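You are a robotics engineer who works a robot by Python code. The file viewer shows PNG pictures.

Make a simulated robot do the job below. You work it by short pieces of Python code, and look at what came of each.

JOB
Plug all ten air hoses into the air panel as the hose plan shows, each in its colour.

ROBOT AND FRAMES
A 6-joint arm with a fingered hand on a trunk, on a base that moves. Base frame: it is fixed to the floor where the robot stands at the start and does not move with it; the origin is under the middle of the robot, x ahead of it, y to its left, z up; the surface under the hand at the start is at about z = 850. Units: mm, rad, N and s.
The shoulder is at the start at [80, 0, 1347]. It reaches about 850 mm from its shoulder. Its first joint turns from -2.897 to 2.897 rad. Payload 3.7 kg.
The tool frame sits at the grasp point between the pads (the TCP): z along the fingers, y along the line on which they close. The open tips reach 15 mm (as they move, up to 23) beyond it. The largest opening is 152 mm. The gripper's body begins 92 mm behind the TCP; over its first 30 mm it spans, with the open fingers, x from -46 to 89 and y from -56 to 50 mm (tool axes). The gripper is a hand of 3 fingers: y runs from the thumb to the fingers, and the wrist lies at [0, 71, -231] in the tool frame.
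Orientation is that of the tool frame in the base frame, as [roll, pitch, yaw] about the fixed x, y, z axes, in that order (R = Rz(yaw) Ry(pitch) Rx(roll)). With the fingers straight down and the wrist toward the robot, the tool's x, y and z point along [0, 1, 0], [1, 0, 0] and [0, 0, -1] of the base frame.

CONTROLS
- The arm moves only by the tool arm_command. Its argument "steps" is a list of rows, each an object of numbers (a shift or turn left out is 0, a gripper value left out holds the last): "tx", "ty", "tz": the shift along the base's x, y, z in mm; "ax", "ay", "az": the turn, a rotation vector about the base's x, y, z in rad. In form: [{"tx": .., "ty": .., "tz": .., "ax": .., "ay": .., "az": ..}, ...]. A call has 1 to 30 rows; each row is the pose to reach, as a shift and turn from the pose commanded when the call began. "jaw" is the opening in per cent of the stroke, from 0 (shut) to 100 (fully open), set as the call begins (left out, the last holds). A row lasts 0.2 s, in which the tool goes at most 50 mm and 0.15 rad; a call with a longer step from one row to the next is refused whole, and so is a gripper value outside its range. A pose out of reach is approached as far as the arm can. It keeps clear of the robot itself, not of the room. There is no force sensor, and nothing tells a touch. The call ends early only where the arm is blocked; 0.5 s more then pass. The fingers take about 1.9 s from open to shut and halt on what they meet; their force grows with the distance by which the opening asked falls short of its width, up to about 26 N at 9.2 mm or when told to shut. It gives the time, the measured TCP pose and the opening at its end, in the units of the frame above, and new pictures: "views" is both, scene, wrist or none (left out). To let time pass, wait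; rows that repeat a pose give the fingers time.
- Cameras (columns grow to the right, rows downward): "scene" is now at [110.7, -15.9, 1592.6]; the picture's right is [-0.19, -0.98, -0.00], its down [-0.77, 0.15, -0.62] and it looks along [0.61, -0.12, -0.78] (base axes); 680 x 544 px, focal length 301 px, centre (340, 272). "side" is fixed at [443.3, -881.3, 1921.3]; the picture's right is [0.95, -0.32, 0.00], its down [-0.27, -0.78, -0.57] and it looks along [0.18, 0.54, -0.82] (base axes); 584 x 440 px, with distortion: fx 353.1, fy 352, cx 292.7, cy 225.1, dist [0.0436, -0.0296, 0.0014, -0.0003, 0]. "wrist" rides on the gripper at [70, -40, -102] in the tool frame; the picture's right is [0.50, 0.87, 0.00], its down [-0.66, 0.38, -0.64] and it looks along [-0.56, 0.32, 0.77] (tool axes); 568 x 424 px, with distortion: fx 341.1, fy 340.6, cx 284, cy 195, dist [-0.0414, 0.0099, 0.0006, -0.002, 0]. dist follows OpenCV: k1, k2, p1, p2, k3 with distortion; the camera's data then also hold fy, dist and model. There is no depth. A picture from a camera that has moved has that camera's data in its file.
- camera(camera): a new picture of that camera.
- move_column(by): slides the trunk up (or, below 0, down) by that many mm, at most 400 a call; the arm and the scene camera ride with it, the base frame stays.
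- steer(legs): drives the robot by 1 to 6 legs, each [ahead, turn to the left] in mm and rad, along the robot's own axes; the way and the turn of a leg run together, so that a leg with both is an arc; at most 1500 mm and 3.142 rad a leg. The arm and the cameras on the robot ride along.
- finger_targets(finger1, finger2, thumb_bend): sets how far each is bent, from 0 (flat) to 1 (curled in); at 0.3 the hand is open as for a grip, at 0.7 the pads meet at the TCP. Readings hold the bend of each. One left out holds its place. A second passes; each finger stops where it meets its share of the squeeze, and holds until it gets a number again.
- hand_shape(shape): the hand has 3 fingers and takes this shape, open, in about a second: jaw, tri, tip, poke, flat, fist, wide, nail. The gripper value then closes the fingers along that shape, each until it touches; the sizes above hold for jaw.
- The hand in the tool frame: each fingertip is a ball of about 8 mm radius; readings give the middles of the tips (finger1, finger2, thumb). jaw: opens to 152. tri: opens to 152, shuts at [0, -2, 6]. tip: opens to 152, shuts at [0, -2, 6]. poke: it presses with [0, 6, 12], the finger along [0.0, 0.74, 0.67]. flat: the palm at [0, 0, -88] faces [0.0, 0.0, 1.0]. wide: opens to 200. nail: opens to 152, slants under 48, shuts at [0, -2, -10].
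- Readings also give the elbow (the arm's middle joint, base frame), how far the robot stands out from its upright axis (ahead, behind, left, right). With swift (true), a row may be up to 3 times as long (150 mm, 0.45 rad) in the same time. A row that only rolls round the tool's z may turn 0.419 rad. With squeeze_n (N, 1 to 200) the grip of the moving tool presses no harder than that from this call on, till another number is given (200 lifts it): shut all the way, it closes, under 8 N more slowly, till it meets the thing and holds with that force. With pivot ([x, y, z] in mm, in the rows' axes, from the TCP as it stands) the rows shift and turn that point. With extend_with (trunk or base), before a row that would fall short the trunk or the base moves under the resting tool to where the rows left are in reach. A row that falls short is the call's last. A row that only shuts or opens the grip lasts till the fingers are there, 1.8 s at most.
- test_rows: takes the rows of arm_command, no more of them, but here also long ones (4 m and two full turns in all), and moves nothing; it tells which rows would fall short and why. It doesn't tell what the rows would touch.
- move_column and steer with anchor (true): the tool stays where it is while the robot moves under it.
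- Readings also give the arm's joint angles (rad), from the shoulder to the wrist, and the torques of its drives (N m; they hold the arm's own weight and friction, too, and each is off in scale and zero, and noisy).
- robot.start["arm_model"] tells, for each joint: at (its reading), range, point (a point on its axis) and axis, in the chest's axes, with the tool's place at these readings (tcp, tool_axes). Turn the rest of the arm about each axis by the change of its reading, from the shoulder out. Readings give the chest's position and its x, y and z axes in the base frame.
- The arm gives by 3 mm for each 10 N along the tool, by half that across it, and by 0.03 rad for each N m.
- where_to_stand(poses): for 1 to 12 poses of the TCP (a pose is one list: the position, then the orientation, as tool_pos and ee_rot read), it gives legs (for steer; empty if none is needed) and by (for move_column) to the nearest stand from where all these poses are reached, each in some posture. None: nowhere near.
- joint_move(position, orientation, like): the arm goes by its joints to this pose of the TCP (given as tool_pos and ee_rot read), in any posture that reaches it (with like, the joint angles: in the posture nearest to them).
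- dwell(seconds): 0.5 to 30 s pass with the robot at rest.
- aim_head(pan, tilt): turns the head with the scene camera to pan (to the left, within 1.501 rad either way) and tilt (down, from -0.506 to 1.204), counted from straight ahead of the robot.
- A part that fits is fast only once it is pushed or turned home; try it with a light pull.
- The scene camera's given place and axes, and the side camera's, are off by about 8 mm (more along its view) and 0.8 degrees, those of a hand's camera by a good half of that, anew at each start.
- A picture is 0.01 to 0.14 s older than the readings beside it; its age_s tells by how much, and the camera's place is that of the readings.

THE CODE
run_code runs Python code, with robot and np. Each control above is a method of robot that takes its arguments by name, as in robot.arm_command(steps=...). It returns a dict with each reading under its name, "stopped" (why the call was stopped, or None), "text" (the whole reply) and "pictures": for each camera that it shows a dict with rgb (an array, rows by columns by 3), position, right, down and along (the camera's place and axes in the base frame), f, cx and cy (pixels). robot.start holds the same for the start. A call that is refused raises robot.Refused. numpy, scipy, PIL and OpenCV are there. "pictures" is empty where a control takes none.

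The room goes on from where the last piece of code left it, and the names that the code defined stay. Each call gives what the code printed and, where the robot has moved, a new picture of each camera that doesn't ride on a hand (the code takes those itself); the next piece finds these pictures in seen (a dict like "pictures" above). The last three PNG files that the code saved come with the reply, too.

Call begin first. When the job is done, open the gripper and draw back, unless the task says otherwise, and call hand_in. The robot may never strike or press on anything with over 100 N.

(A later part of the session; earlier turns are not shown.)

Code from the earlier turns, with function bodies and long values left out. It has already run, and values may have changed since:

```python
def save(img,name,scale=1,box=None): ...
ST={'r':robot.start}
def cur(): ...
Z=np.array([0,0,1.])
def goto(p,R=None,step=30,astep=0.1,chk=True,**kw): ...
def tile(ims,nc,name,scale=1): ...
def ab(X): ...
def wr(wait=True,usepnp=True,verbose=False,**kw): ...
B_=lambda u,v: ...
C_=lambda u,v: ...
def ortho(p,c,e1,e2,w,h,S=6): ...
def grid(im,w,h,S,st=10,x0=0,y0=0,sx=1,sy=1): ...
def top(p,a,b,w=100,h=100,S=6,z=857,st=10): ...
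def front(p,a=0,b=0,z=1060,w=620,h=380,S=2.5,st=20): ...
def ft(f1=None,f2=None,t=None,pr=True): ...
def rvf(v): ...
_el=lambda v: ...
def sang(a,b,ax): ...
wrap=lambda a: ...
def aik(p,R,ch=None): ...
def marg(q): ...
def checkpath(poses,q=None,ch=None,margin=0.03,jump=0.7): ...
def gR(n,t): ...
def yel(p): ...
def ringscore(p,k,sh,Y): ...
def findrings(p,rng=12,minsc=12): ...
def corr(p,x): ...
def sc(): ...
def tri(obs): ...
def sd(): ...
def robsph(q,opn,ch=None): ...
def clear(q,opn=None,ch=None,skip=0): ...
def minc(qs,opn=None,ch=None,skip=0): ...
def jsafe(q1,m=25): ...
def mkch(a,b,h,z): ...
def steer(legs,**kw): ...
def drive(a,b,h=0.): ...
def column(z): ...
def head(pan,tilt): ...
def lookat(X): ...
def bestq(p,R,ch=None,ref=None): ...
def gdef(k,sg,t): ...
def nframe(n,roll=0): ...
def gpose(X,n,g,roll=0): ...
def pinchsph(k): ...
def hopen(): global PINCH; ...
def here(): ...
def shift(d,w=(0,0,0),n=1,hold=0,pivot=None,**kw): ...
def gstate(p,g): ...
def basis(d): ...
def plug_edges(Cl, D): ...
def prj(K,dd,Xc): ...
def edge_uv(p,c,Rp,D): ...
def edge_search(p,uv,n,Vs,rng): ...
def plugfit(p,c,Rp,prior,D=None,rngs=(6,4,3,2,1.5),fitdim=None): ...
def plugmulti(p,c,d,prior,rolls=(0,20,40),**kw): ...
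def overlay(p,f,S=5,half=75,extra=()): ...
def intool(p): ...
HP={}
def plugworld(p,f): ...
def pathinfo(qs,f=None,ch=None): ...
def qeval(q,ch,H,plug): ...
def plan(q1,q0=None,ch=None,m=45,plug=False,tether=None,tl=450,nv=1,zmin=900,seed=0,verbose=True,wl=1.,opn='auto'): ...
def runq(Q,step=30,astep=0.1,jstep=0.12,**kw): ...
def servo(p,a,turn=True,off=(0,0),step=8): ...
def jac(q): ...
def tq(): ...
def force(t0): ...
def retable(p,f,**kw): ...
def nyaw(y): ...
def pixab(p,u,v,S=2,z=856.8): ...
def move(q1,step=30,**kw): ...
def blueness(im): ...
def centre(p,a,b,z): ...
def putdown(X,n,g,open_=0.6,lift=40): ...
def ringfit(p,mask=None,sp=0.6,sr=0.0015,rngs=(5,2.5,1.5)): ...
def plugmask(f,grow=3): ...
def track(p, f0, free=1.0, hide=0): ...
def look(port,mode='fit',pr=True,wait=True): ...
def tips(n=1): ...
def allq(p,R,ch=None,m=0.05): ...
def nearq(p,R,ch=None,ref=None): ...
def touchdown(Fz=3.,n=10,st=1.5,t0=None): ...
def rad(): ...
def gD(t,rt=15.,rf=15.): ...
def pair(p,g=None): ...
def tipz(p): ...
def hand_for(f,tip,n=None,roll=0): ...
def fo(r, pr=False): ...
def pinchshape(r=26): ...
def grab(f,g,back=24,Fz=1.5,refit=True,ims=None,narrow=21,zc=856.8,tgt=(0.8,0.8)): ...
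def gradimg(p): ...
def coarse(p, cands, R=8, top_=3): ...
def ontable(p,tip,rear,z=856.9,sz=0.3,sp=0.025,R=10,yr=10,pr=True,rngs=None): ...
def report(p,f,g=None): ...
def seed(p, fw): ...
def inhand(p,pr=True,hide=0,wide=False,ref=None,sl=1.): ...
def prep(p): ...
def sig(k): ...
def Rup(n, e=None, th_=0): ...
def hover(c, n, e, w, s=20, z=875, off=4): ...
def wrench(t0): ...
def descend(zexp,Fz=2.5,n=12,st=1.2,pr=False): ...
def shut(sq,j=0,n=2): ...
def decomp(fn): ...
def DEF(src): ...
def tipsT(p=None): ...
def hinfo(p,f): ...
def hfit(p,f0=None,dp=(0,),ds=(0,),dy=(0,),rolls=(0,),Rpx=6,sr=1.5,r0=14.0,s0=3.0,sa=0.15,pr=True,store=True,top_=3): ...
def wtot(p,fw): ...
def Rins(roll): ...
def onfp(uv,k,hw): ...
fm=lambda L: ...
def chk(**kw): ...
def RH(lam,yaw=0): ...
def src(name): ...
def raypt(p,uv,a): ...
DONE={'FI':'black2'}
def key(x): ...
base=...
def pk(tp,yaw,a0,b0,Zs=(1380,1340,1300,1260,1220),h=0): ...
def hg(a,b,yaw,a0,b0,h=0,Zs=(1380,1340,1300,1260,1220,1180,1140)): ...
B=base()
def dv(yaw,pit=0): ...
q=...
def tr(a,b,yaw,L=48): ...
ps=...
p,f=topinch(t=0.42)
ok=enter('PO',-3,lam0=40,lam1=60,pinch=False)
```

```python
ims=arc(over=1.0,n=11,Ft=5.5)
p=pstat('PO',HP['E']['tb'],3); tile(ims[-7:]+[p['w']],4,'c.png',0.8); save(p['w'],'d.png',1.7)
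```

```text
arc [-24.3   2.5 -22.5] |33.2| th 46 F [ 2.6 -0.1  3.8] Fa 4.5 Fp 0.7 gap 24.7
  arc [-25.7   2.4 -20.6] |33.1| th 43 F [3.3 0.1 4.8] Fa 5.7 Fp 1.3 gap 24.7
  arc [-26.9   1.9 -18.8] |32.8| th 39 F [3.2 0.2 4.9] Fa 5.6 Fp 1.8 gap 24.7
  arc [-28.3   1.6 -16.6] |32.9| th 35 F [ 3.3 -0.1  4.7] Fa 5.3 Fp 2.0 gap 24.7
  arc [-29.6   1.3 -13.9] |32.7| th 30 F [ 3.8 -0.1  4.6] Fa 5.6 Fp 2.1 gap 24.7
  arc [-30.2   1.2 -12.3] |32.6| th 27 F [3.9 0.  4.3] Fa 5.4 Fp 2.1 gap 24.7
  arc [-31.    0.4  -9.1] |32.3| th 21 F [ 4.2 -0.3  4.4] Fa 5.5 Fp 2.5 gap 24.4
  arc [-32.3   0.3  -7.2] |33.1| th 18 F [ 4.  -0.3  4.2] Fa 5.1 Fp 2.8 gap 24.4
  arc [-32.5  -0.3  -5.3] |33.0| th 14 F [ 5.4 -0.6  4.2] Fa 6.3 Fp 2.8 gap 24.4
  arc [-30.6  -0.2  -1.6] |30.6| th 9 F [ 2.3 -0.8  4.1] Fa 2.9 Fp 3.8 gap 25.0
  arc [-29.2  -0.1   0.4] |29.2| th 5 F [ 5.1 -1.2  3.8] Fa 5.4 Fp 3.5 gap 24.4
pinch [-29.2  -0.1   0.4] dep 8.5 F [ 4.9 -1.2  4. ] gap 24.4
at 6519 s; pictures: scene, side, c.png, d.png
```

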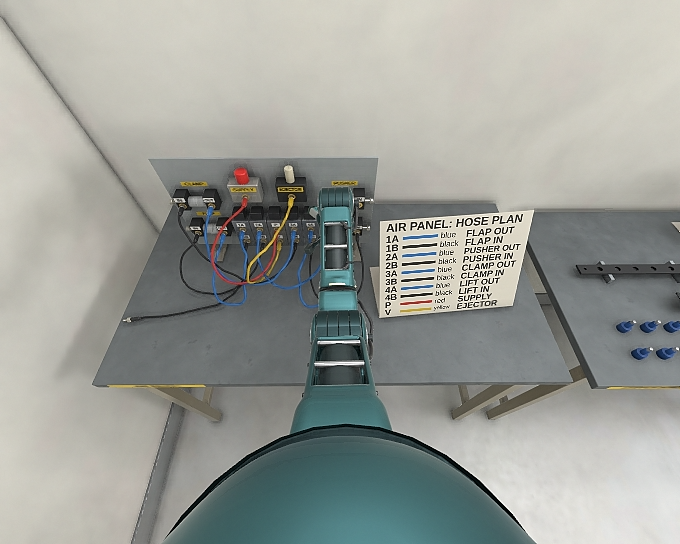

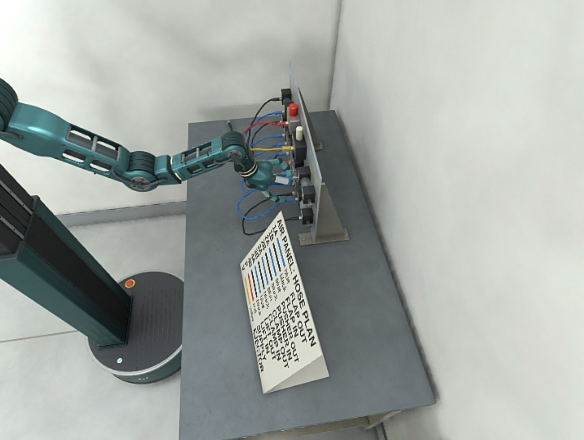

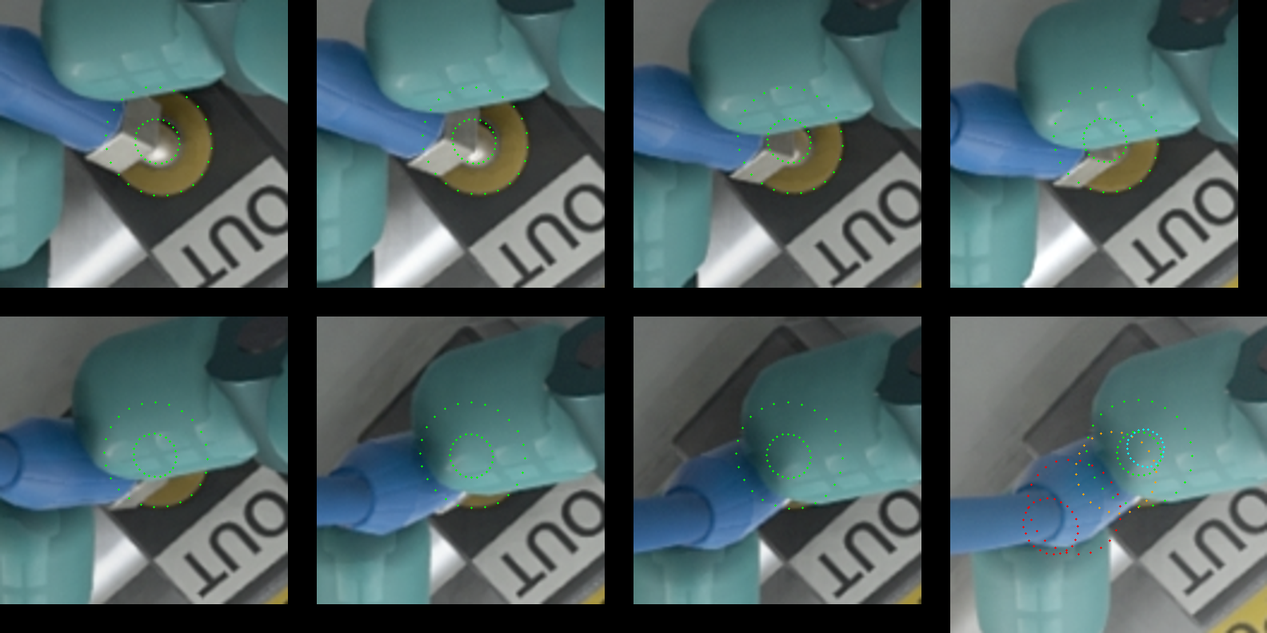

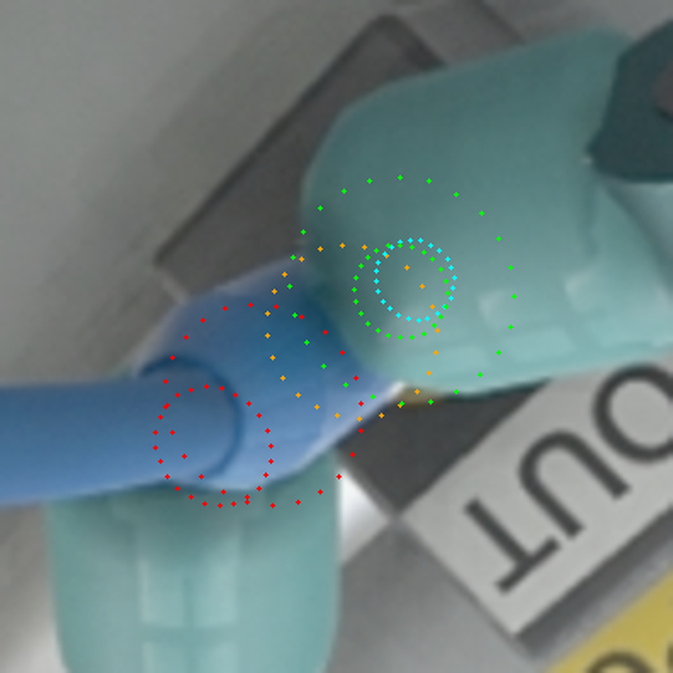

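```python
finish((-0.1,2.1))
```

```text
pinch [-29.2  -0.1   0.4] dep 8.5 F [ 5.3 -1.2  3.6] gap 24.4
pinch [-26.8  -0.3   2.7] dep 10.9 F [ 3.3 -1.3  3.3] gap 24.4
pinch [-25.9   0.4   2.9] dep 11.8 F [ 6.6 -0.8  2.9] gap 24.1
pinch [-24.    1.5   2.5] dep 13.7 F [ 7.4 -1.4  3.1] gap 23.8
pinch [-24.7   1.5   3. ] dep 13.0 F [ 9.3 -1.8  3.5] gap 24.0
pinch [-24.    1.4   2.7] dep 13.7 F [12.3 -2.8  2.9] gap 24.0
pinch [-23.4   0.8   2.2] dep 14.3 F [13.2 -4.   2.9] gap 24.5
pinch [-18.8   0.3   1.9] dep 18.9 F [12.3 -3.7  3.2] gap 24.5
  click
pinch [-18.5   0.3   1.8] dep 19.2 F [16.  -4.1  3.5] gap 24.5
handa -3.2
click 6
PO depth 11.4 yaw -3.2 pitch 0.3 score 0.54 n 62
at 6536 s; pictures: scene, side, b.png, a.png
```

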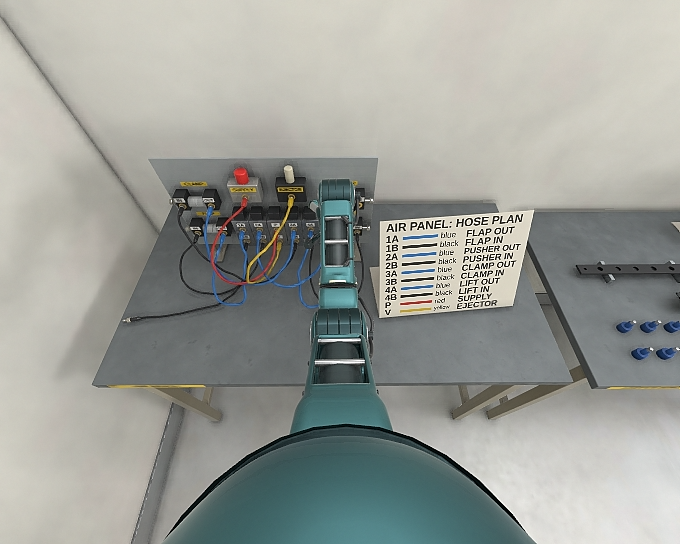

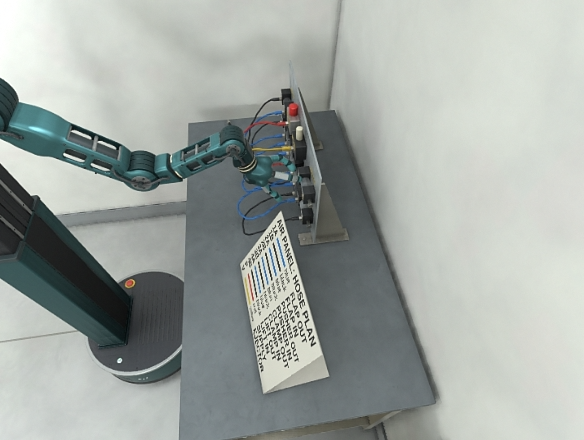

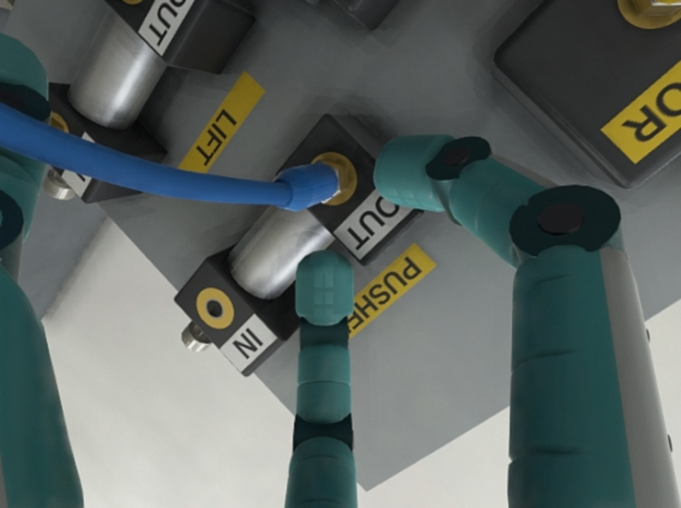

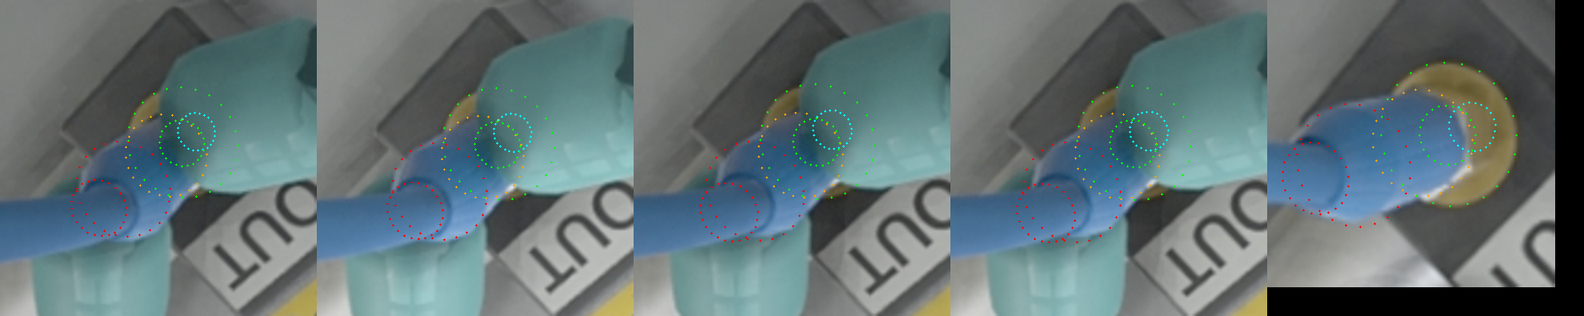

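```python
DONE['PO']=1
backout(ds=((-22,-10,10),(-28,-12,32),(-20,0,38)))
zoomside(); print(ab(cur()[0]))
```

```text
True (np.float64(21.106965887643657), 'panel')
[ -93.1   -190.024 1194.3  ]
at 6541 s; pictures: scene, side, c.png, z.png
```

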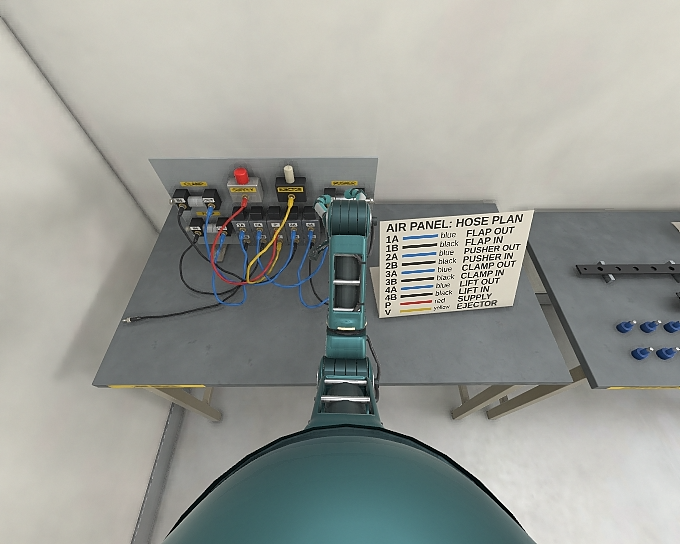

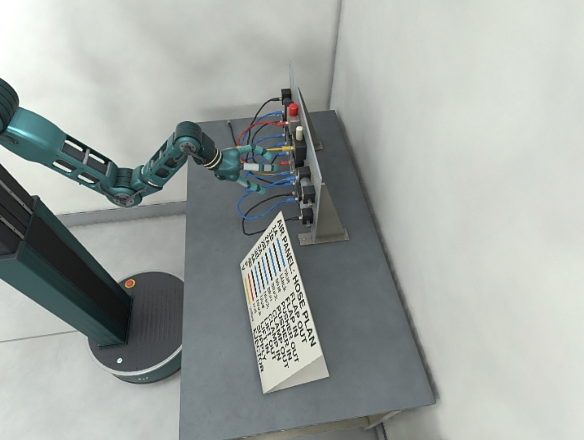

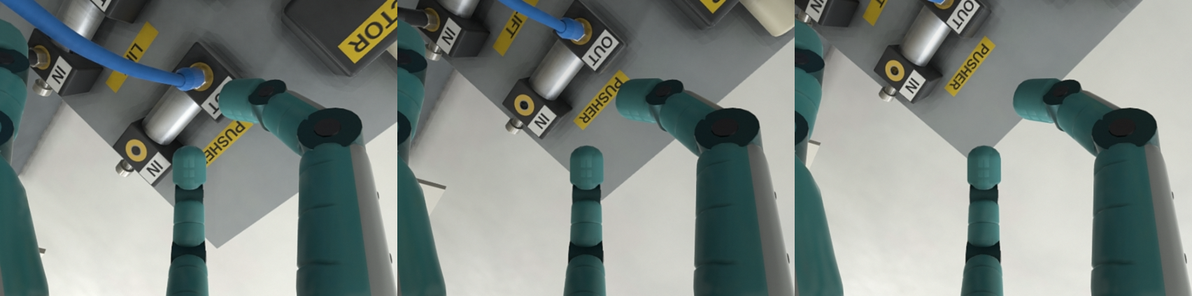

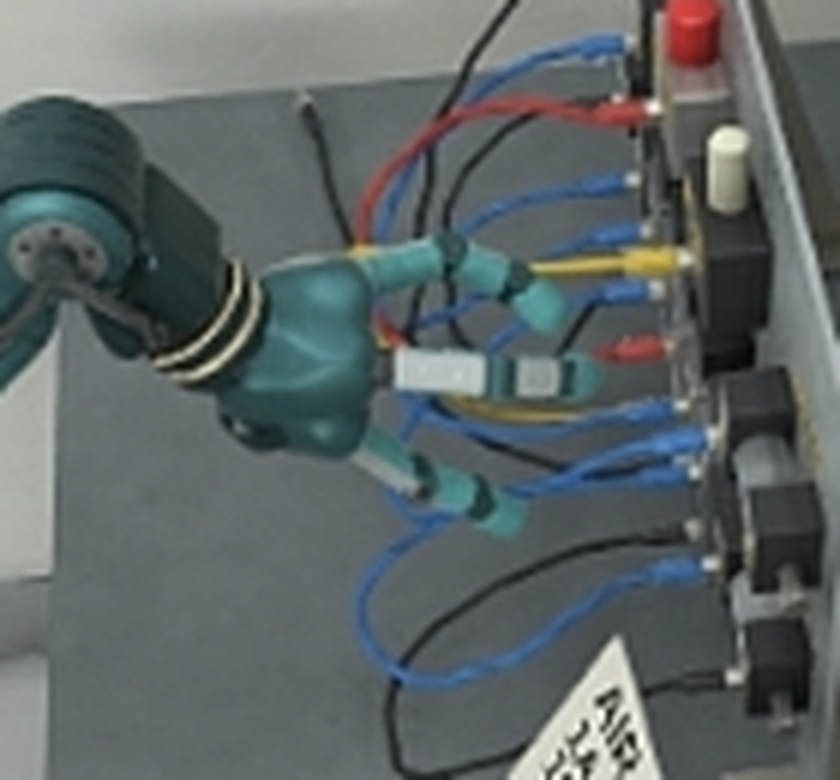

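```python
shape('nail',24)
LOOPS['bluR']=([-235,-175,900],[0,0,1050]); LOOPS['bluR2']=([-140,-178,1000],[0,-130,1112])
with loops(): p=steeplook('PO',['PO','LO','EJ'],offs=[(-80,-100,150),(-80,-60,160),(-80,0,170),(-80,100,150)],zmin=1120)
```

```text
(np.float64(0.25635071229704703), array([ 0.138,  0.458,  1.661,  0.659, -0.807,  2.691]), (-80, -100, 150), 40, 0.35, 31, array([ -67., -178., 1161.]))
plan ok True min clr 35 len 96 zmax 1200
at 6554 s; pictures: scene, side, a.png, b.png
```

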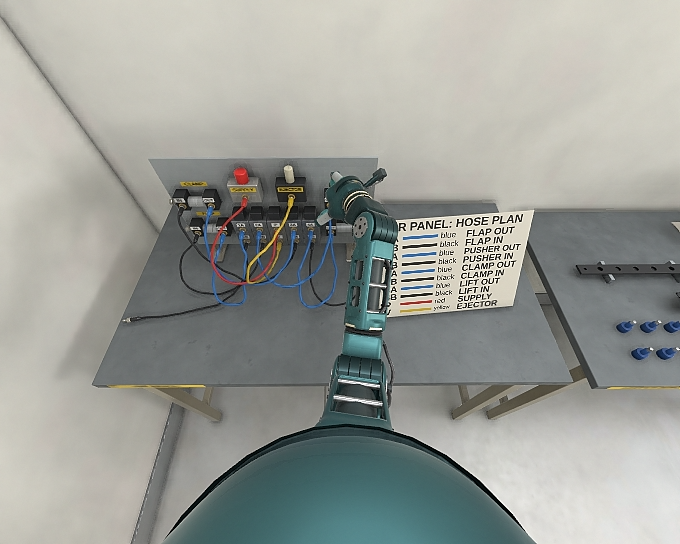

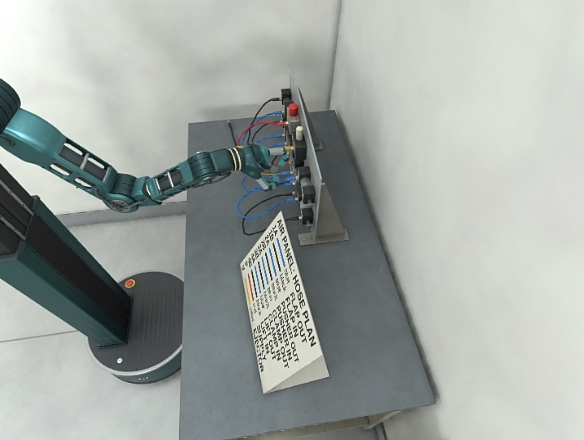

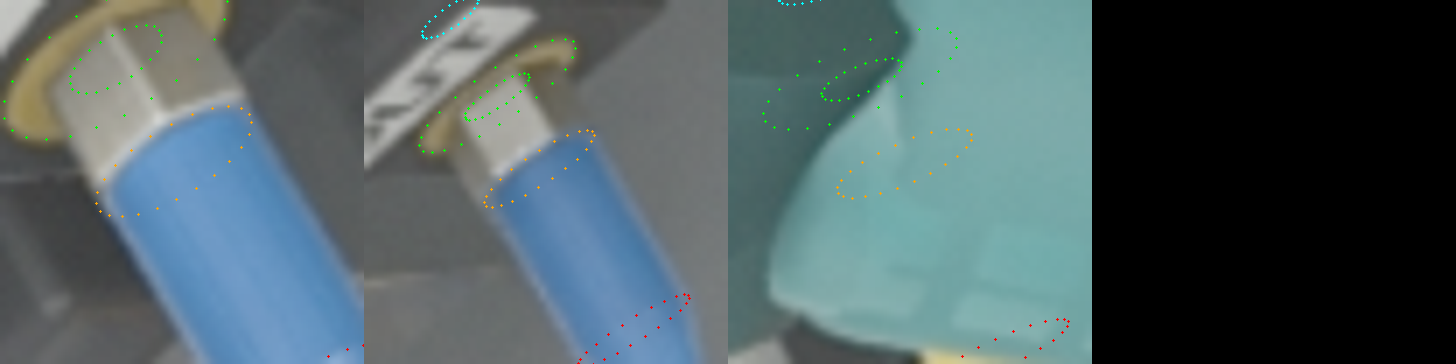

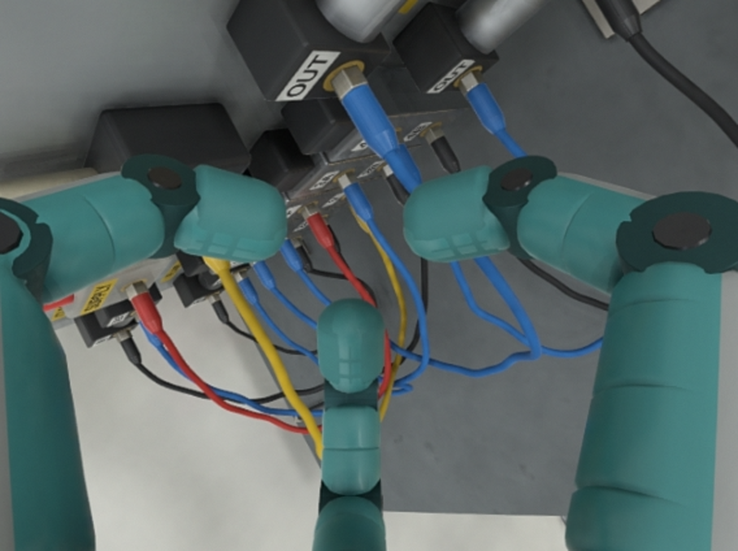

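```python
with loops(): park(b=-450,a=-420,z=1230)
survey(b=80,w=860,a=-200,h=520,S=1.8)
s_=sd(); save(s_['rgb'],'z.png',6,(200,90,340,250))
print(ab(sc()['position']))
tip,rear=tr(-225,466,97)
picksearch(tip,rear,As=(-780,-740,-700,-660,-620),Bs=(-100,0,100),Zs=(1467,1420,1370),gs='B',top_=25)
```

```text
plan ok True min clr 36 len 362 zmax 1226 
[-633.768 -191.379 1685.971]
(40.0, 'B', -660, 100, 0, 1370, 0.22, 'wallL', 67)
(38.4, 'B', -620, 100, 0, 1420, 0.18, 'wallL', 67)
(31.4, 'B', -620, 100, 0, 1370, 0.11, 'wallL', 67)
at 6561 s; pictures: scene, side, s.png, z.png
```

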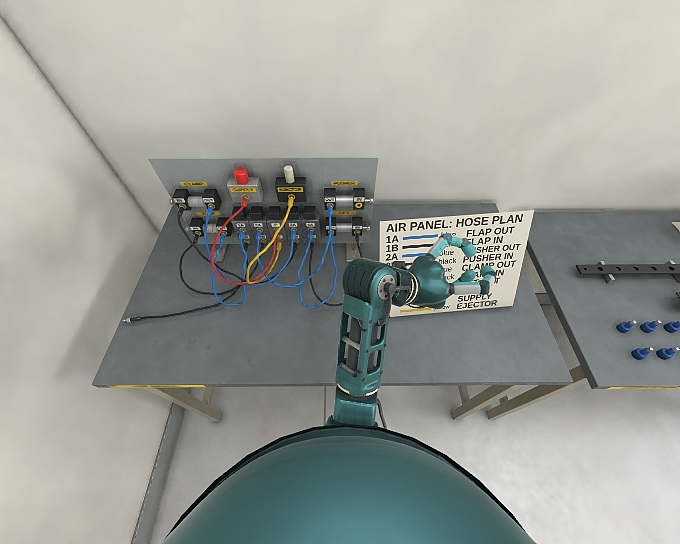

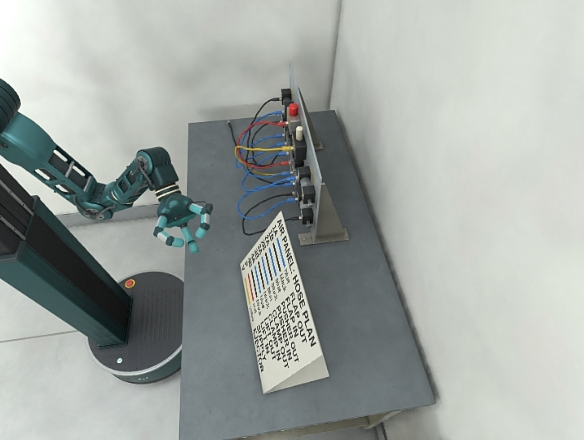

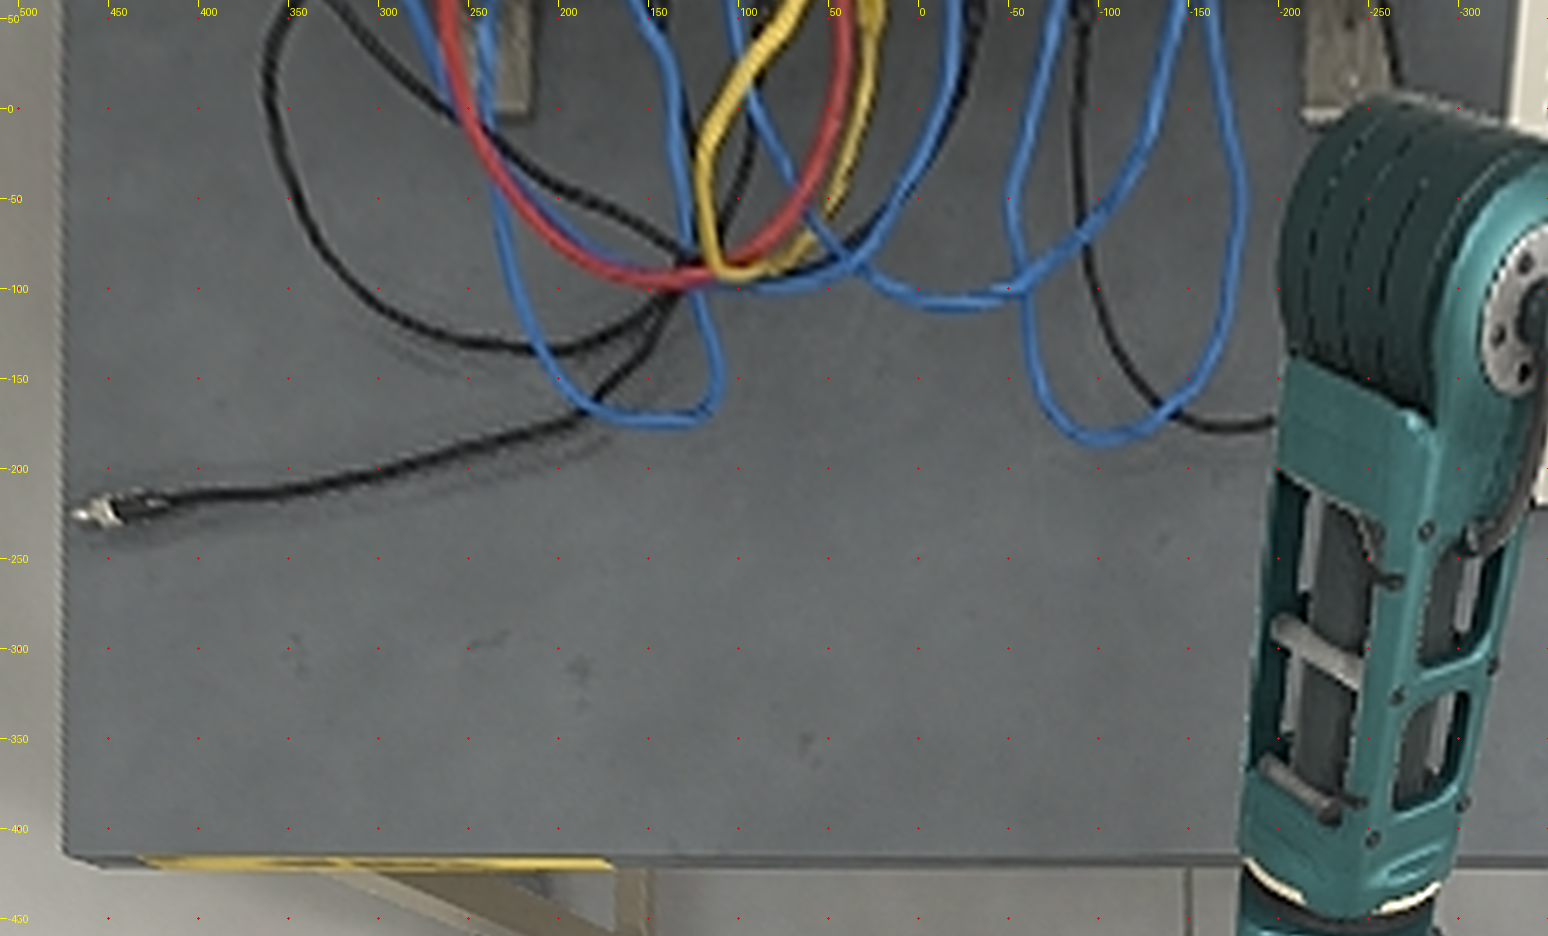

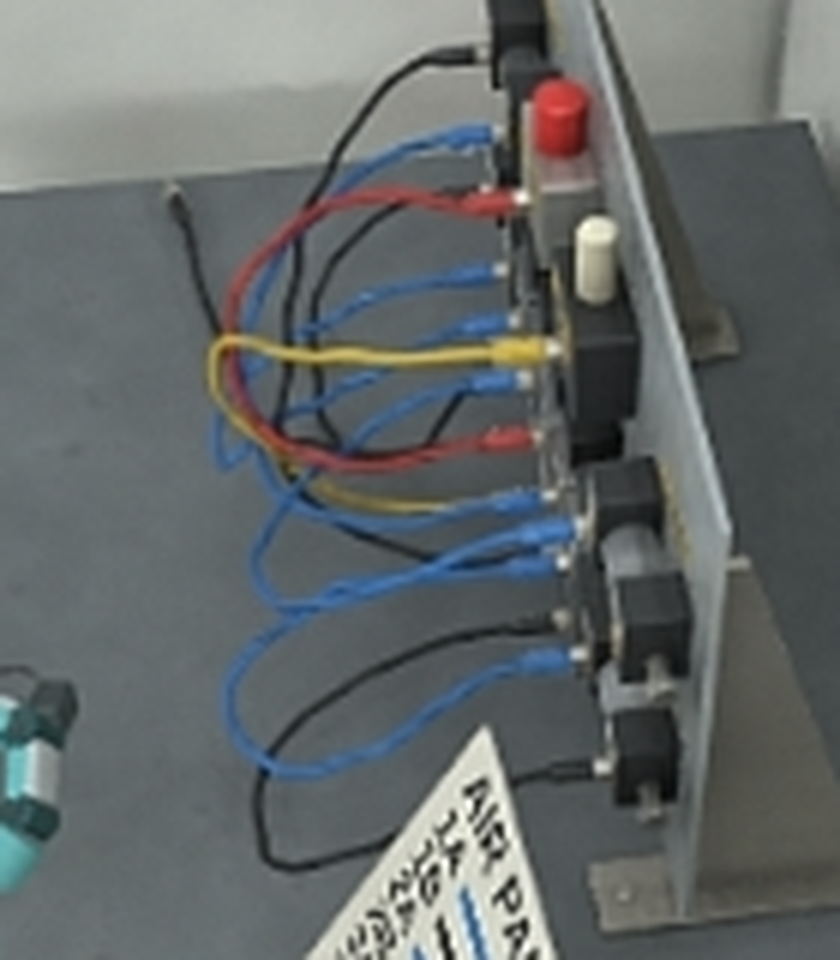

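```python
P1=[(-214,372,95),(-214,372,95,890),(-240,360,102,925),(-320,280,125,925),(-385,160,152,925)]
P2=[(-385,160,152),(-385,160,152,925),(-400,40,180,925),(-375,-90,212,925),(-334,-190,242,922),(-330,-186,242,903),(-312,-150,242,856)]
o1=hosestand(P1,bs=(0,50,100),As=(-740,-700,-660,-620),Zs=(1467,1420,1370),pr=False); print(o1[:14])
o2=hosestand(P2,bs=(0,50,100),As=(-840,-800,-760),Zs=(1467,1420),pr=False); print(o2[:20])
```

```text
[(-2, -620, 0, 1467, 1, 1), (4, -660, 50, 1467, 1, 1), (6, -660, 0, 1420, 1, 1), (8, -700, 100, 1370, 0, 1), (9, -620, 0, 1420, 1, 1), (12, -700, 100, 1467, 1, 1), (13, -700, 50, 1420, 1, 1), (15, -660, 100, 1420, 0, 1), (18, -660, 0, 1370, 1, 1), (19, -700, 0, 1420, 1, 1), (20, -620, 50, 1420, 0, 1), (21, -740, 100, 1420, 1, 1), (22, -660, 50, 1370, 0, 1), (23, -740, 50, 1370, 1, 1)]
[(88, -800, 50, 1467, 1, 1), (93, -840, 0, 1467, 1, 1), (93, -840, 50, 1467, 2, -1), (93, -800, 0, 1467, 1, 1), (100, -800, 100, 1467, 2, -1), (102, -840, 0, 1467, 2, -1), (107, -760, 0, 1467, 2, -1), (115, -840, 50, 1467, 1, 1), (116, -760, 50, 1467, 2, -1), (118, -800, 0, 1467, 2, -1), (118, -800, 50, 1467, 2, -1), (125, -760, 100, 1467, 2, -1), (129, -840, 100, 1467, 2, -1)]
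at 6561 s; pictures: none, as the robot has not moved
```

```python
for a0,b0 in ((-800,0),(-830,0),(-800,30)):
    ch=mkch(a0,b0,0,1467); qp=None; print(a0,b0)
    for (a,b,yw,z) in P2[1:]:
        X,R=hoseposes(a,b,yw,1,1,(z,))[0]
        if qp is None: qp=bestq(X,R,ch)
        r=leanpose(X,R,qp,ch); qp=r[2]; print('  ',a,b,yw,z,r[3],qp.round(2),round(qm(qp),2))
print(src('leanpose'))
```

```text
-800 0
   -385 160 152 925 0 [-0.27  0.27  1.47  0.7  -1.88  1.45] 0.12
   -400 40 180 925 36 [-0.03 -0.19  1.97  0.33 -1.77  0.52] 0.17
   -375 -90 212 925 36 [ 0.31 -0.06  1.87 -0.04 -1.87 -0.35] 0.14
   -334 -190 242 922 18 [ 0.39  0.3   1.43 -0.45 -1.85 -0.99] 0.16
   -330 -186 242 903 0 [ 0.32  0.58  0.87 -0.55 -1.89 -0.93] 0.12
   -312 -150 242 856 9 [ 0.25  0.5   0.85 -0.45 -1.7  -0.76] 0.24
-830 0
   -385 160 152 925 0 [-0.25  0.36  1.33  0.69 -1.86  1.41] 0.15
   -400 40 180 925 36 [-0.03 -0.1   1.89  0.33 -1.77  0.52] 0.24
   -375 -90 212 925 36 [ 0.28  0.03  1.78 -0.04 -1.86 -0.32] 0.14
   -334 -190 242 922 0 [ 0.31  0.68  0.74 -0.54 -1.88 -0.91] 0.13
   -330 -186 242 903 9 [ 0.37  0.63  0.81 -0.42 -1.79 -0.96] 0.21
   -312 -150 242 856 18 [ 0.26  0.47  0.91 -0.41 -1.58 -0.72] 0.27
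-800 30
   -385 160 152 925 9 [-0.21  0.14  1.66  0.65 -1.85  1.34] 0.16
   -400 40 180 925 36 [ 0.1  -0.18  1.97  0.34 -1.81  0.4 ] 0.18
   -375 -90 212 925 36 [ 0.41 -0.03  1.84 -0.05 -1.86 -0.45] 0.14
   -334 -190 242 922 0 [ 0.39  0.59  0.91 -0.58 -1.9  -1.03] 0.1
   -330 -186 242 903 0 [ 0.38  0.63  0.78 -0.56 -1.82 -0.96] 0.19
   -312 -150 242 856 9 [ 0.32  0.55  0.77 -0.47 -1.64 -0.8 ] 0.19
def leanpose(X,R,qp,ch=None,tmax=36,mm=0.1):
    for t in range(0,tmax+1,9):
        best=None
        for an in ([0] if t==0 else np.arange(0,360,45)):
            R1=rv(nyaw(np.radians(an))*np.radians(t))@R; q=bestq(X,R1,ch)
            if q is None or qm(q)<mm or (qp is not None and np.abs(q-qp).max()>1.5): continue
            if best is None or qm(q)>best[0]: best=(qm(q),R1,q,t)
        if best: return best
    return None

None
at 6561 s; pictures: none, as the robot has not moved
```

```python
with loops(): gostand(-720,5,1467)
print(base())
HP['hk']=(1,1)
X,R=hoseposes(-214,372,95,1,1)[0]; B=base(); ch=mkch(-622,B[1],B[2],1467); q=bestq(X+30*Z,R,ch); print(q, None if q is None else qm(q))
with loops(): print(sweepok(q,[(B[0],B[1],B[3]),(-622,B[1],B[3])],m=8))
```

```text
plan ok True min clr 181 len 313 zmax 1227 
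sidestep: arm too near (np.float64(23.97197794962392), 'yel')
Traceback (most recent call last):
  File "code745", line 1, in <module>
    with loops(): gostand(-720,5,1467)
                  ~~~~~~~^^^^^^^^^^^^^
Halt
at 6564 s; pictures: scene, side
```

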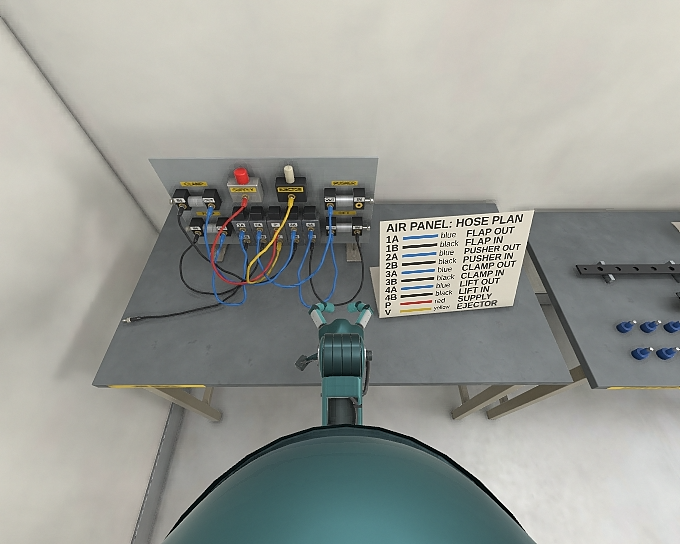

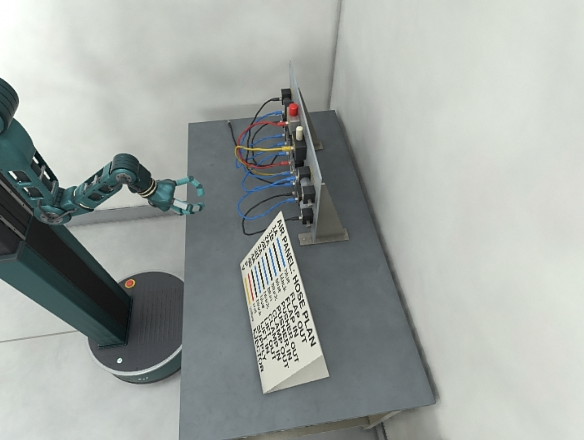

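```python
with loops(): gostand(-770,5,1467)
print(base())
HP['hk']=(1,1)
X,R=hoseposes(-214,372,95,1,1)[0]; B=base(); ch=mkch(-622,B[1],B[2],1467); q=bestq(X+30*Z,R,ch); print(q, None if q is None else qm(q))
with loops(): print(sweepok(q,[(B[0],B[1],B[3]),(-622,B[1],B[3])],m=8))
```

```text
plan ok True min clr 181 len 1 zmax 1063 
base [-947.16   -91.222    0.506 1465.5  ]
base [-770.72     7.273    0.007 1465.2  ]
(np.float64(-770.7200741049262), np.float64(7.273433408806605), np.float64(0.00718485387794221), np.float64(1465.2))
[-0.777  0.386  1.323  0.257 -1.056  2.74 ] 0.26203841296572516
sweep (22, 'lowL', array([-622.,    7., 1465.]))
True
at 6574 s; pictures: scene, side
```

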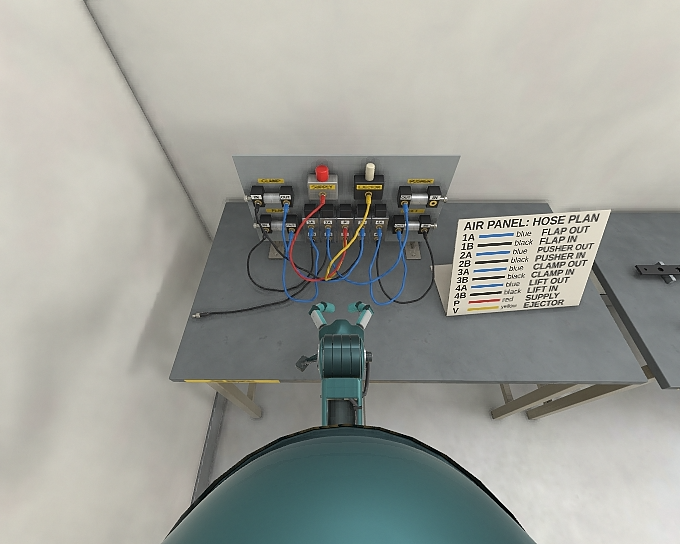

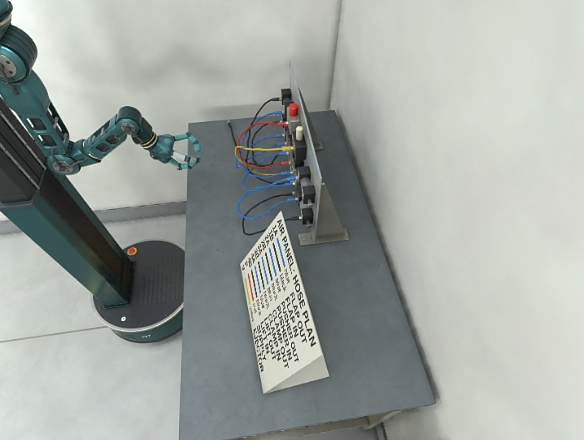

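```python
with loops(): fmove(q)
toa(-622,False); print(base())
goto(X,R,hold=1)
p=wr(usepnp=False); save(top(p,-214,372,260,200,3.2,z=854,st=20),'a.png',1); save(p['rgb'],'b.png',1.2)
T=tipsT(p); print([ab(p['tp']+p['tR']@t).round() for t in T])
```

```text
plan ok True min clr 68 len 386 zmax 1062 
(np.float64(-627.0674596229185), np.float64(7.926390132967493), np.float64(0.00718485387794221), np.float64(1466.1))
[array([-192.,  352.,  913.]), array([-235.,  371.,  913.]), array([-197.,  398.,  914.])]
at 6581 s; pictures: scene, side, a.png, b.png
```

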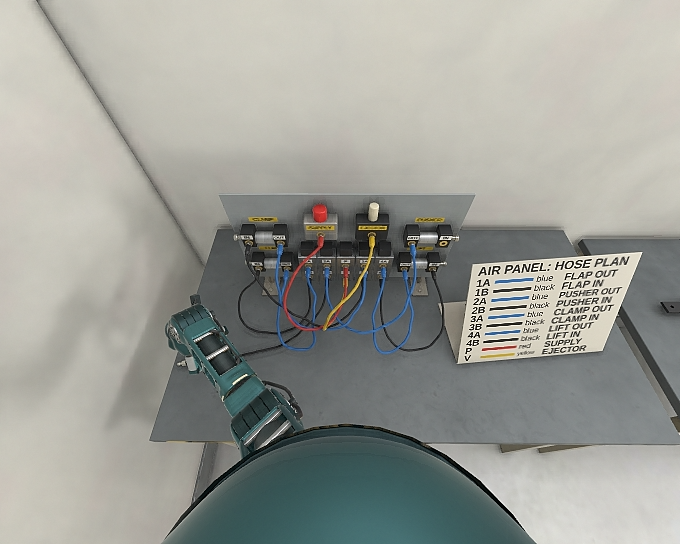

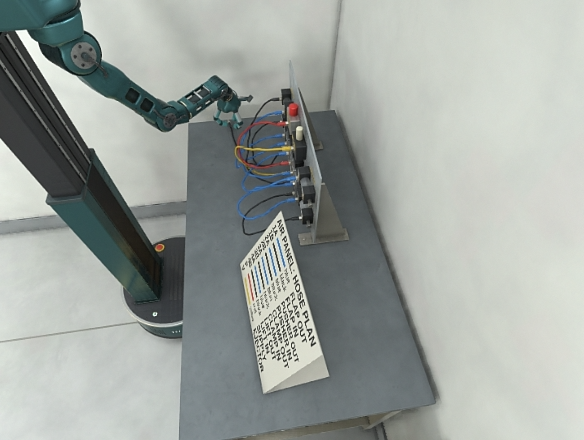

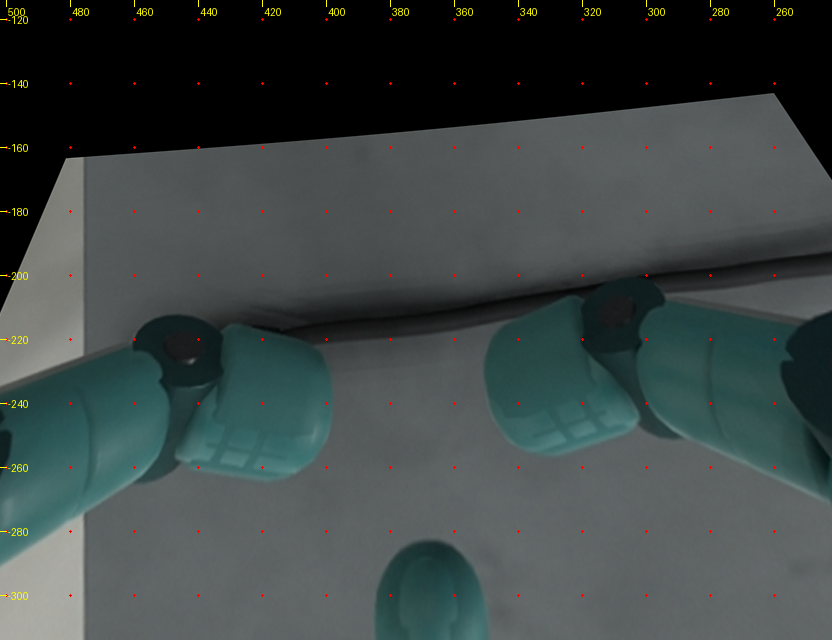

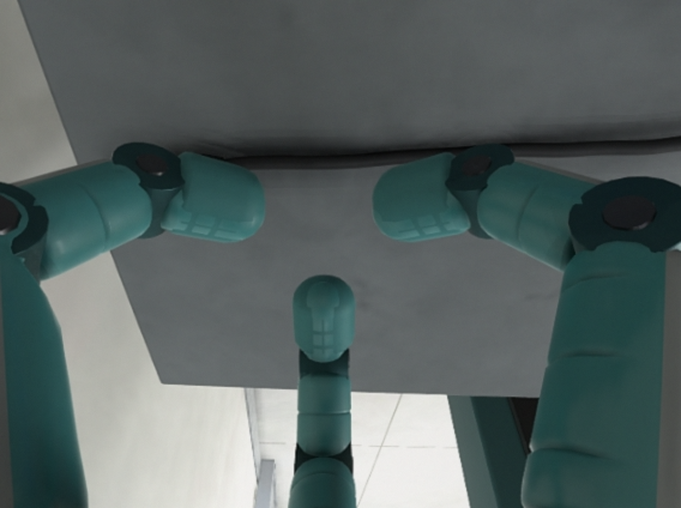

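```python
hosegrab(-215.5,368,96)
p1=wr(usepnp=False)
if ST['r']['opening']>2:
    hosepath([(-215.5,368,96,890),(-240,358,102,928),(-320,280,125,930)])
p2=wr(usepnp=False); tile([p1['rgb'],p2['rgb']],2,'b.png',1.0); zoomside()
```

```text
touch at cmd z 846.6 [ 0.7  1.3 -3.5]
opening 3.7 [[11.3, 6.4, -8.1], [-11.0, 6.2, -7.4], [0.2, -10.7, -8.8]]
opening 4.7
lean 0
at 6595 s; pictures: scene, side, b.png, z.png
```

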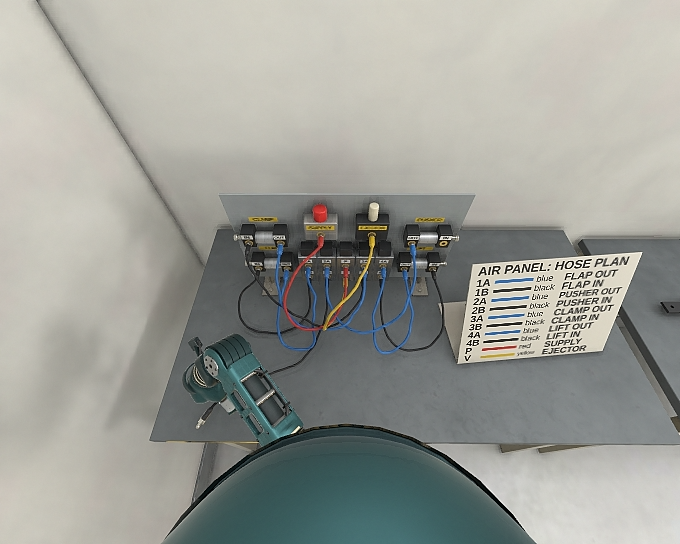

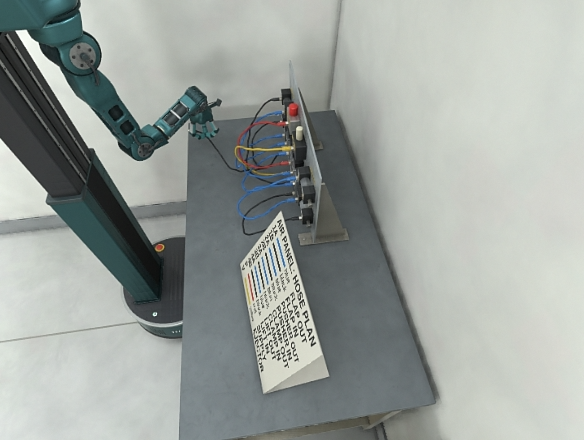

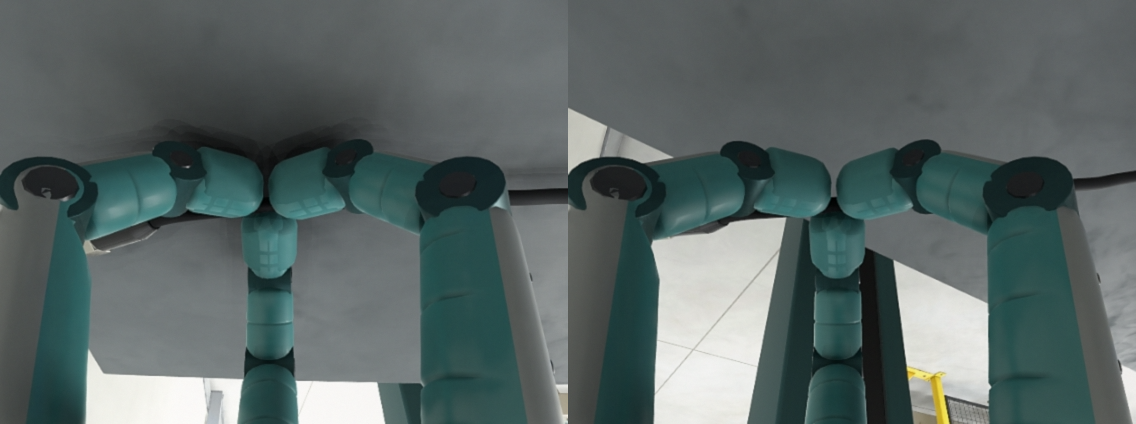

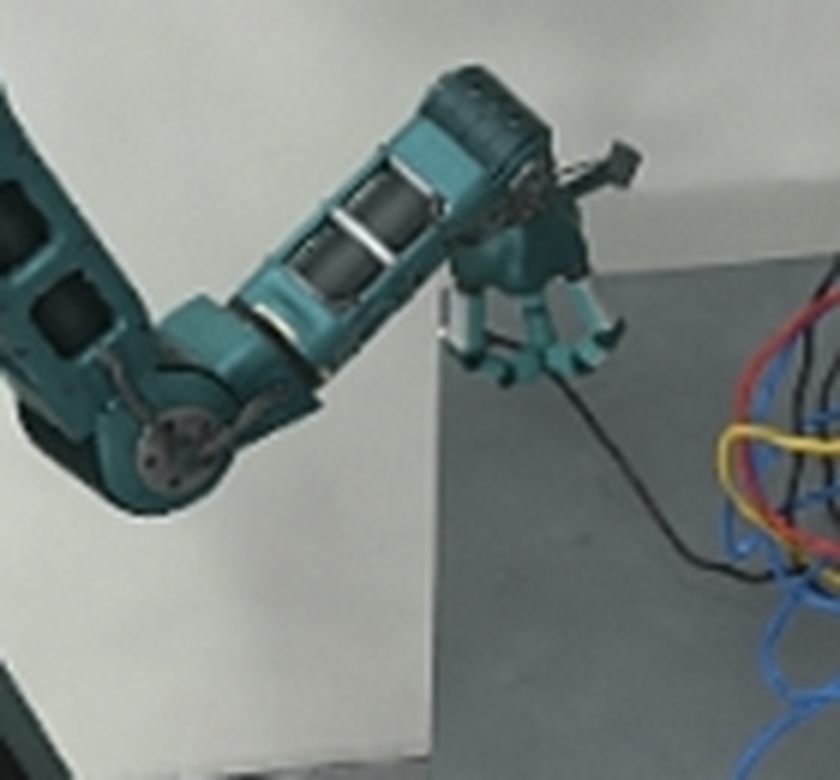

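```python
B=base(); X,R=cur()
print([(a0,None if (q:=bestq(X,R,mkch(a0,B[1],B[2],B[3]))) is None else round(qm(q),2)) for a0 in (-660,-700,-740,-780,-805)])
toa(-720,True)
hosepath([(-360,215,140,930),(-390,160,152,930)])
X,R=cur(); print([(a0,None if (q:=bestq(X,R,mkch(a0,B[1],B[2],B[3]))) is None else round(qm(q),2)) for a0 in (-740,-780,-805,-830)])
print(ST['r']['opening']); zoomside()
```

```text
[(-660, np.float64(0.48)), (-700, np.float64(0.57)), (-740, np.float64(0.58)), (-780, np.float64(0.47)), (-805, np.float64(0.39))]
lean 9
[(-740, np.float64(0.18)), (-780, np.float64(0.17)), (-805, np.float64(0.17)), (-830, np.float64(0.19))]
4.6
at 6601 s; pictures: scene, side, z.png
```

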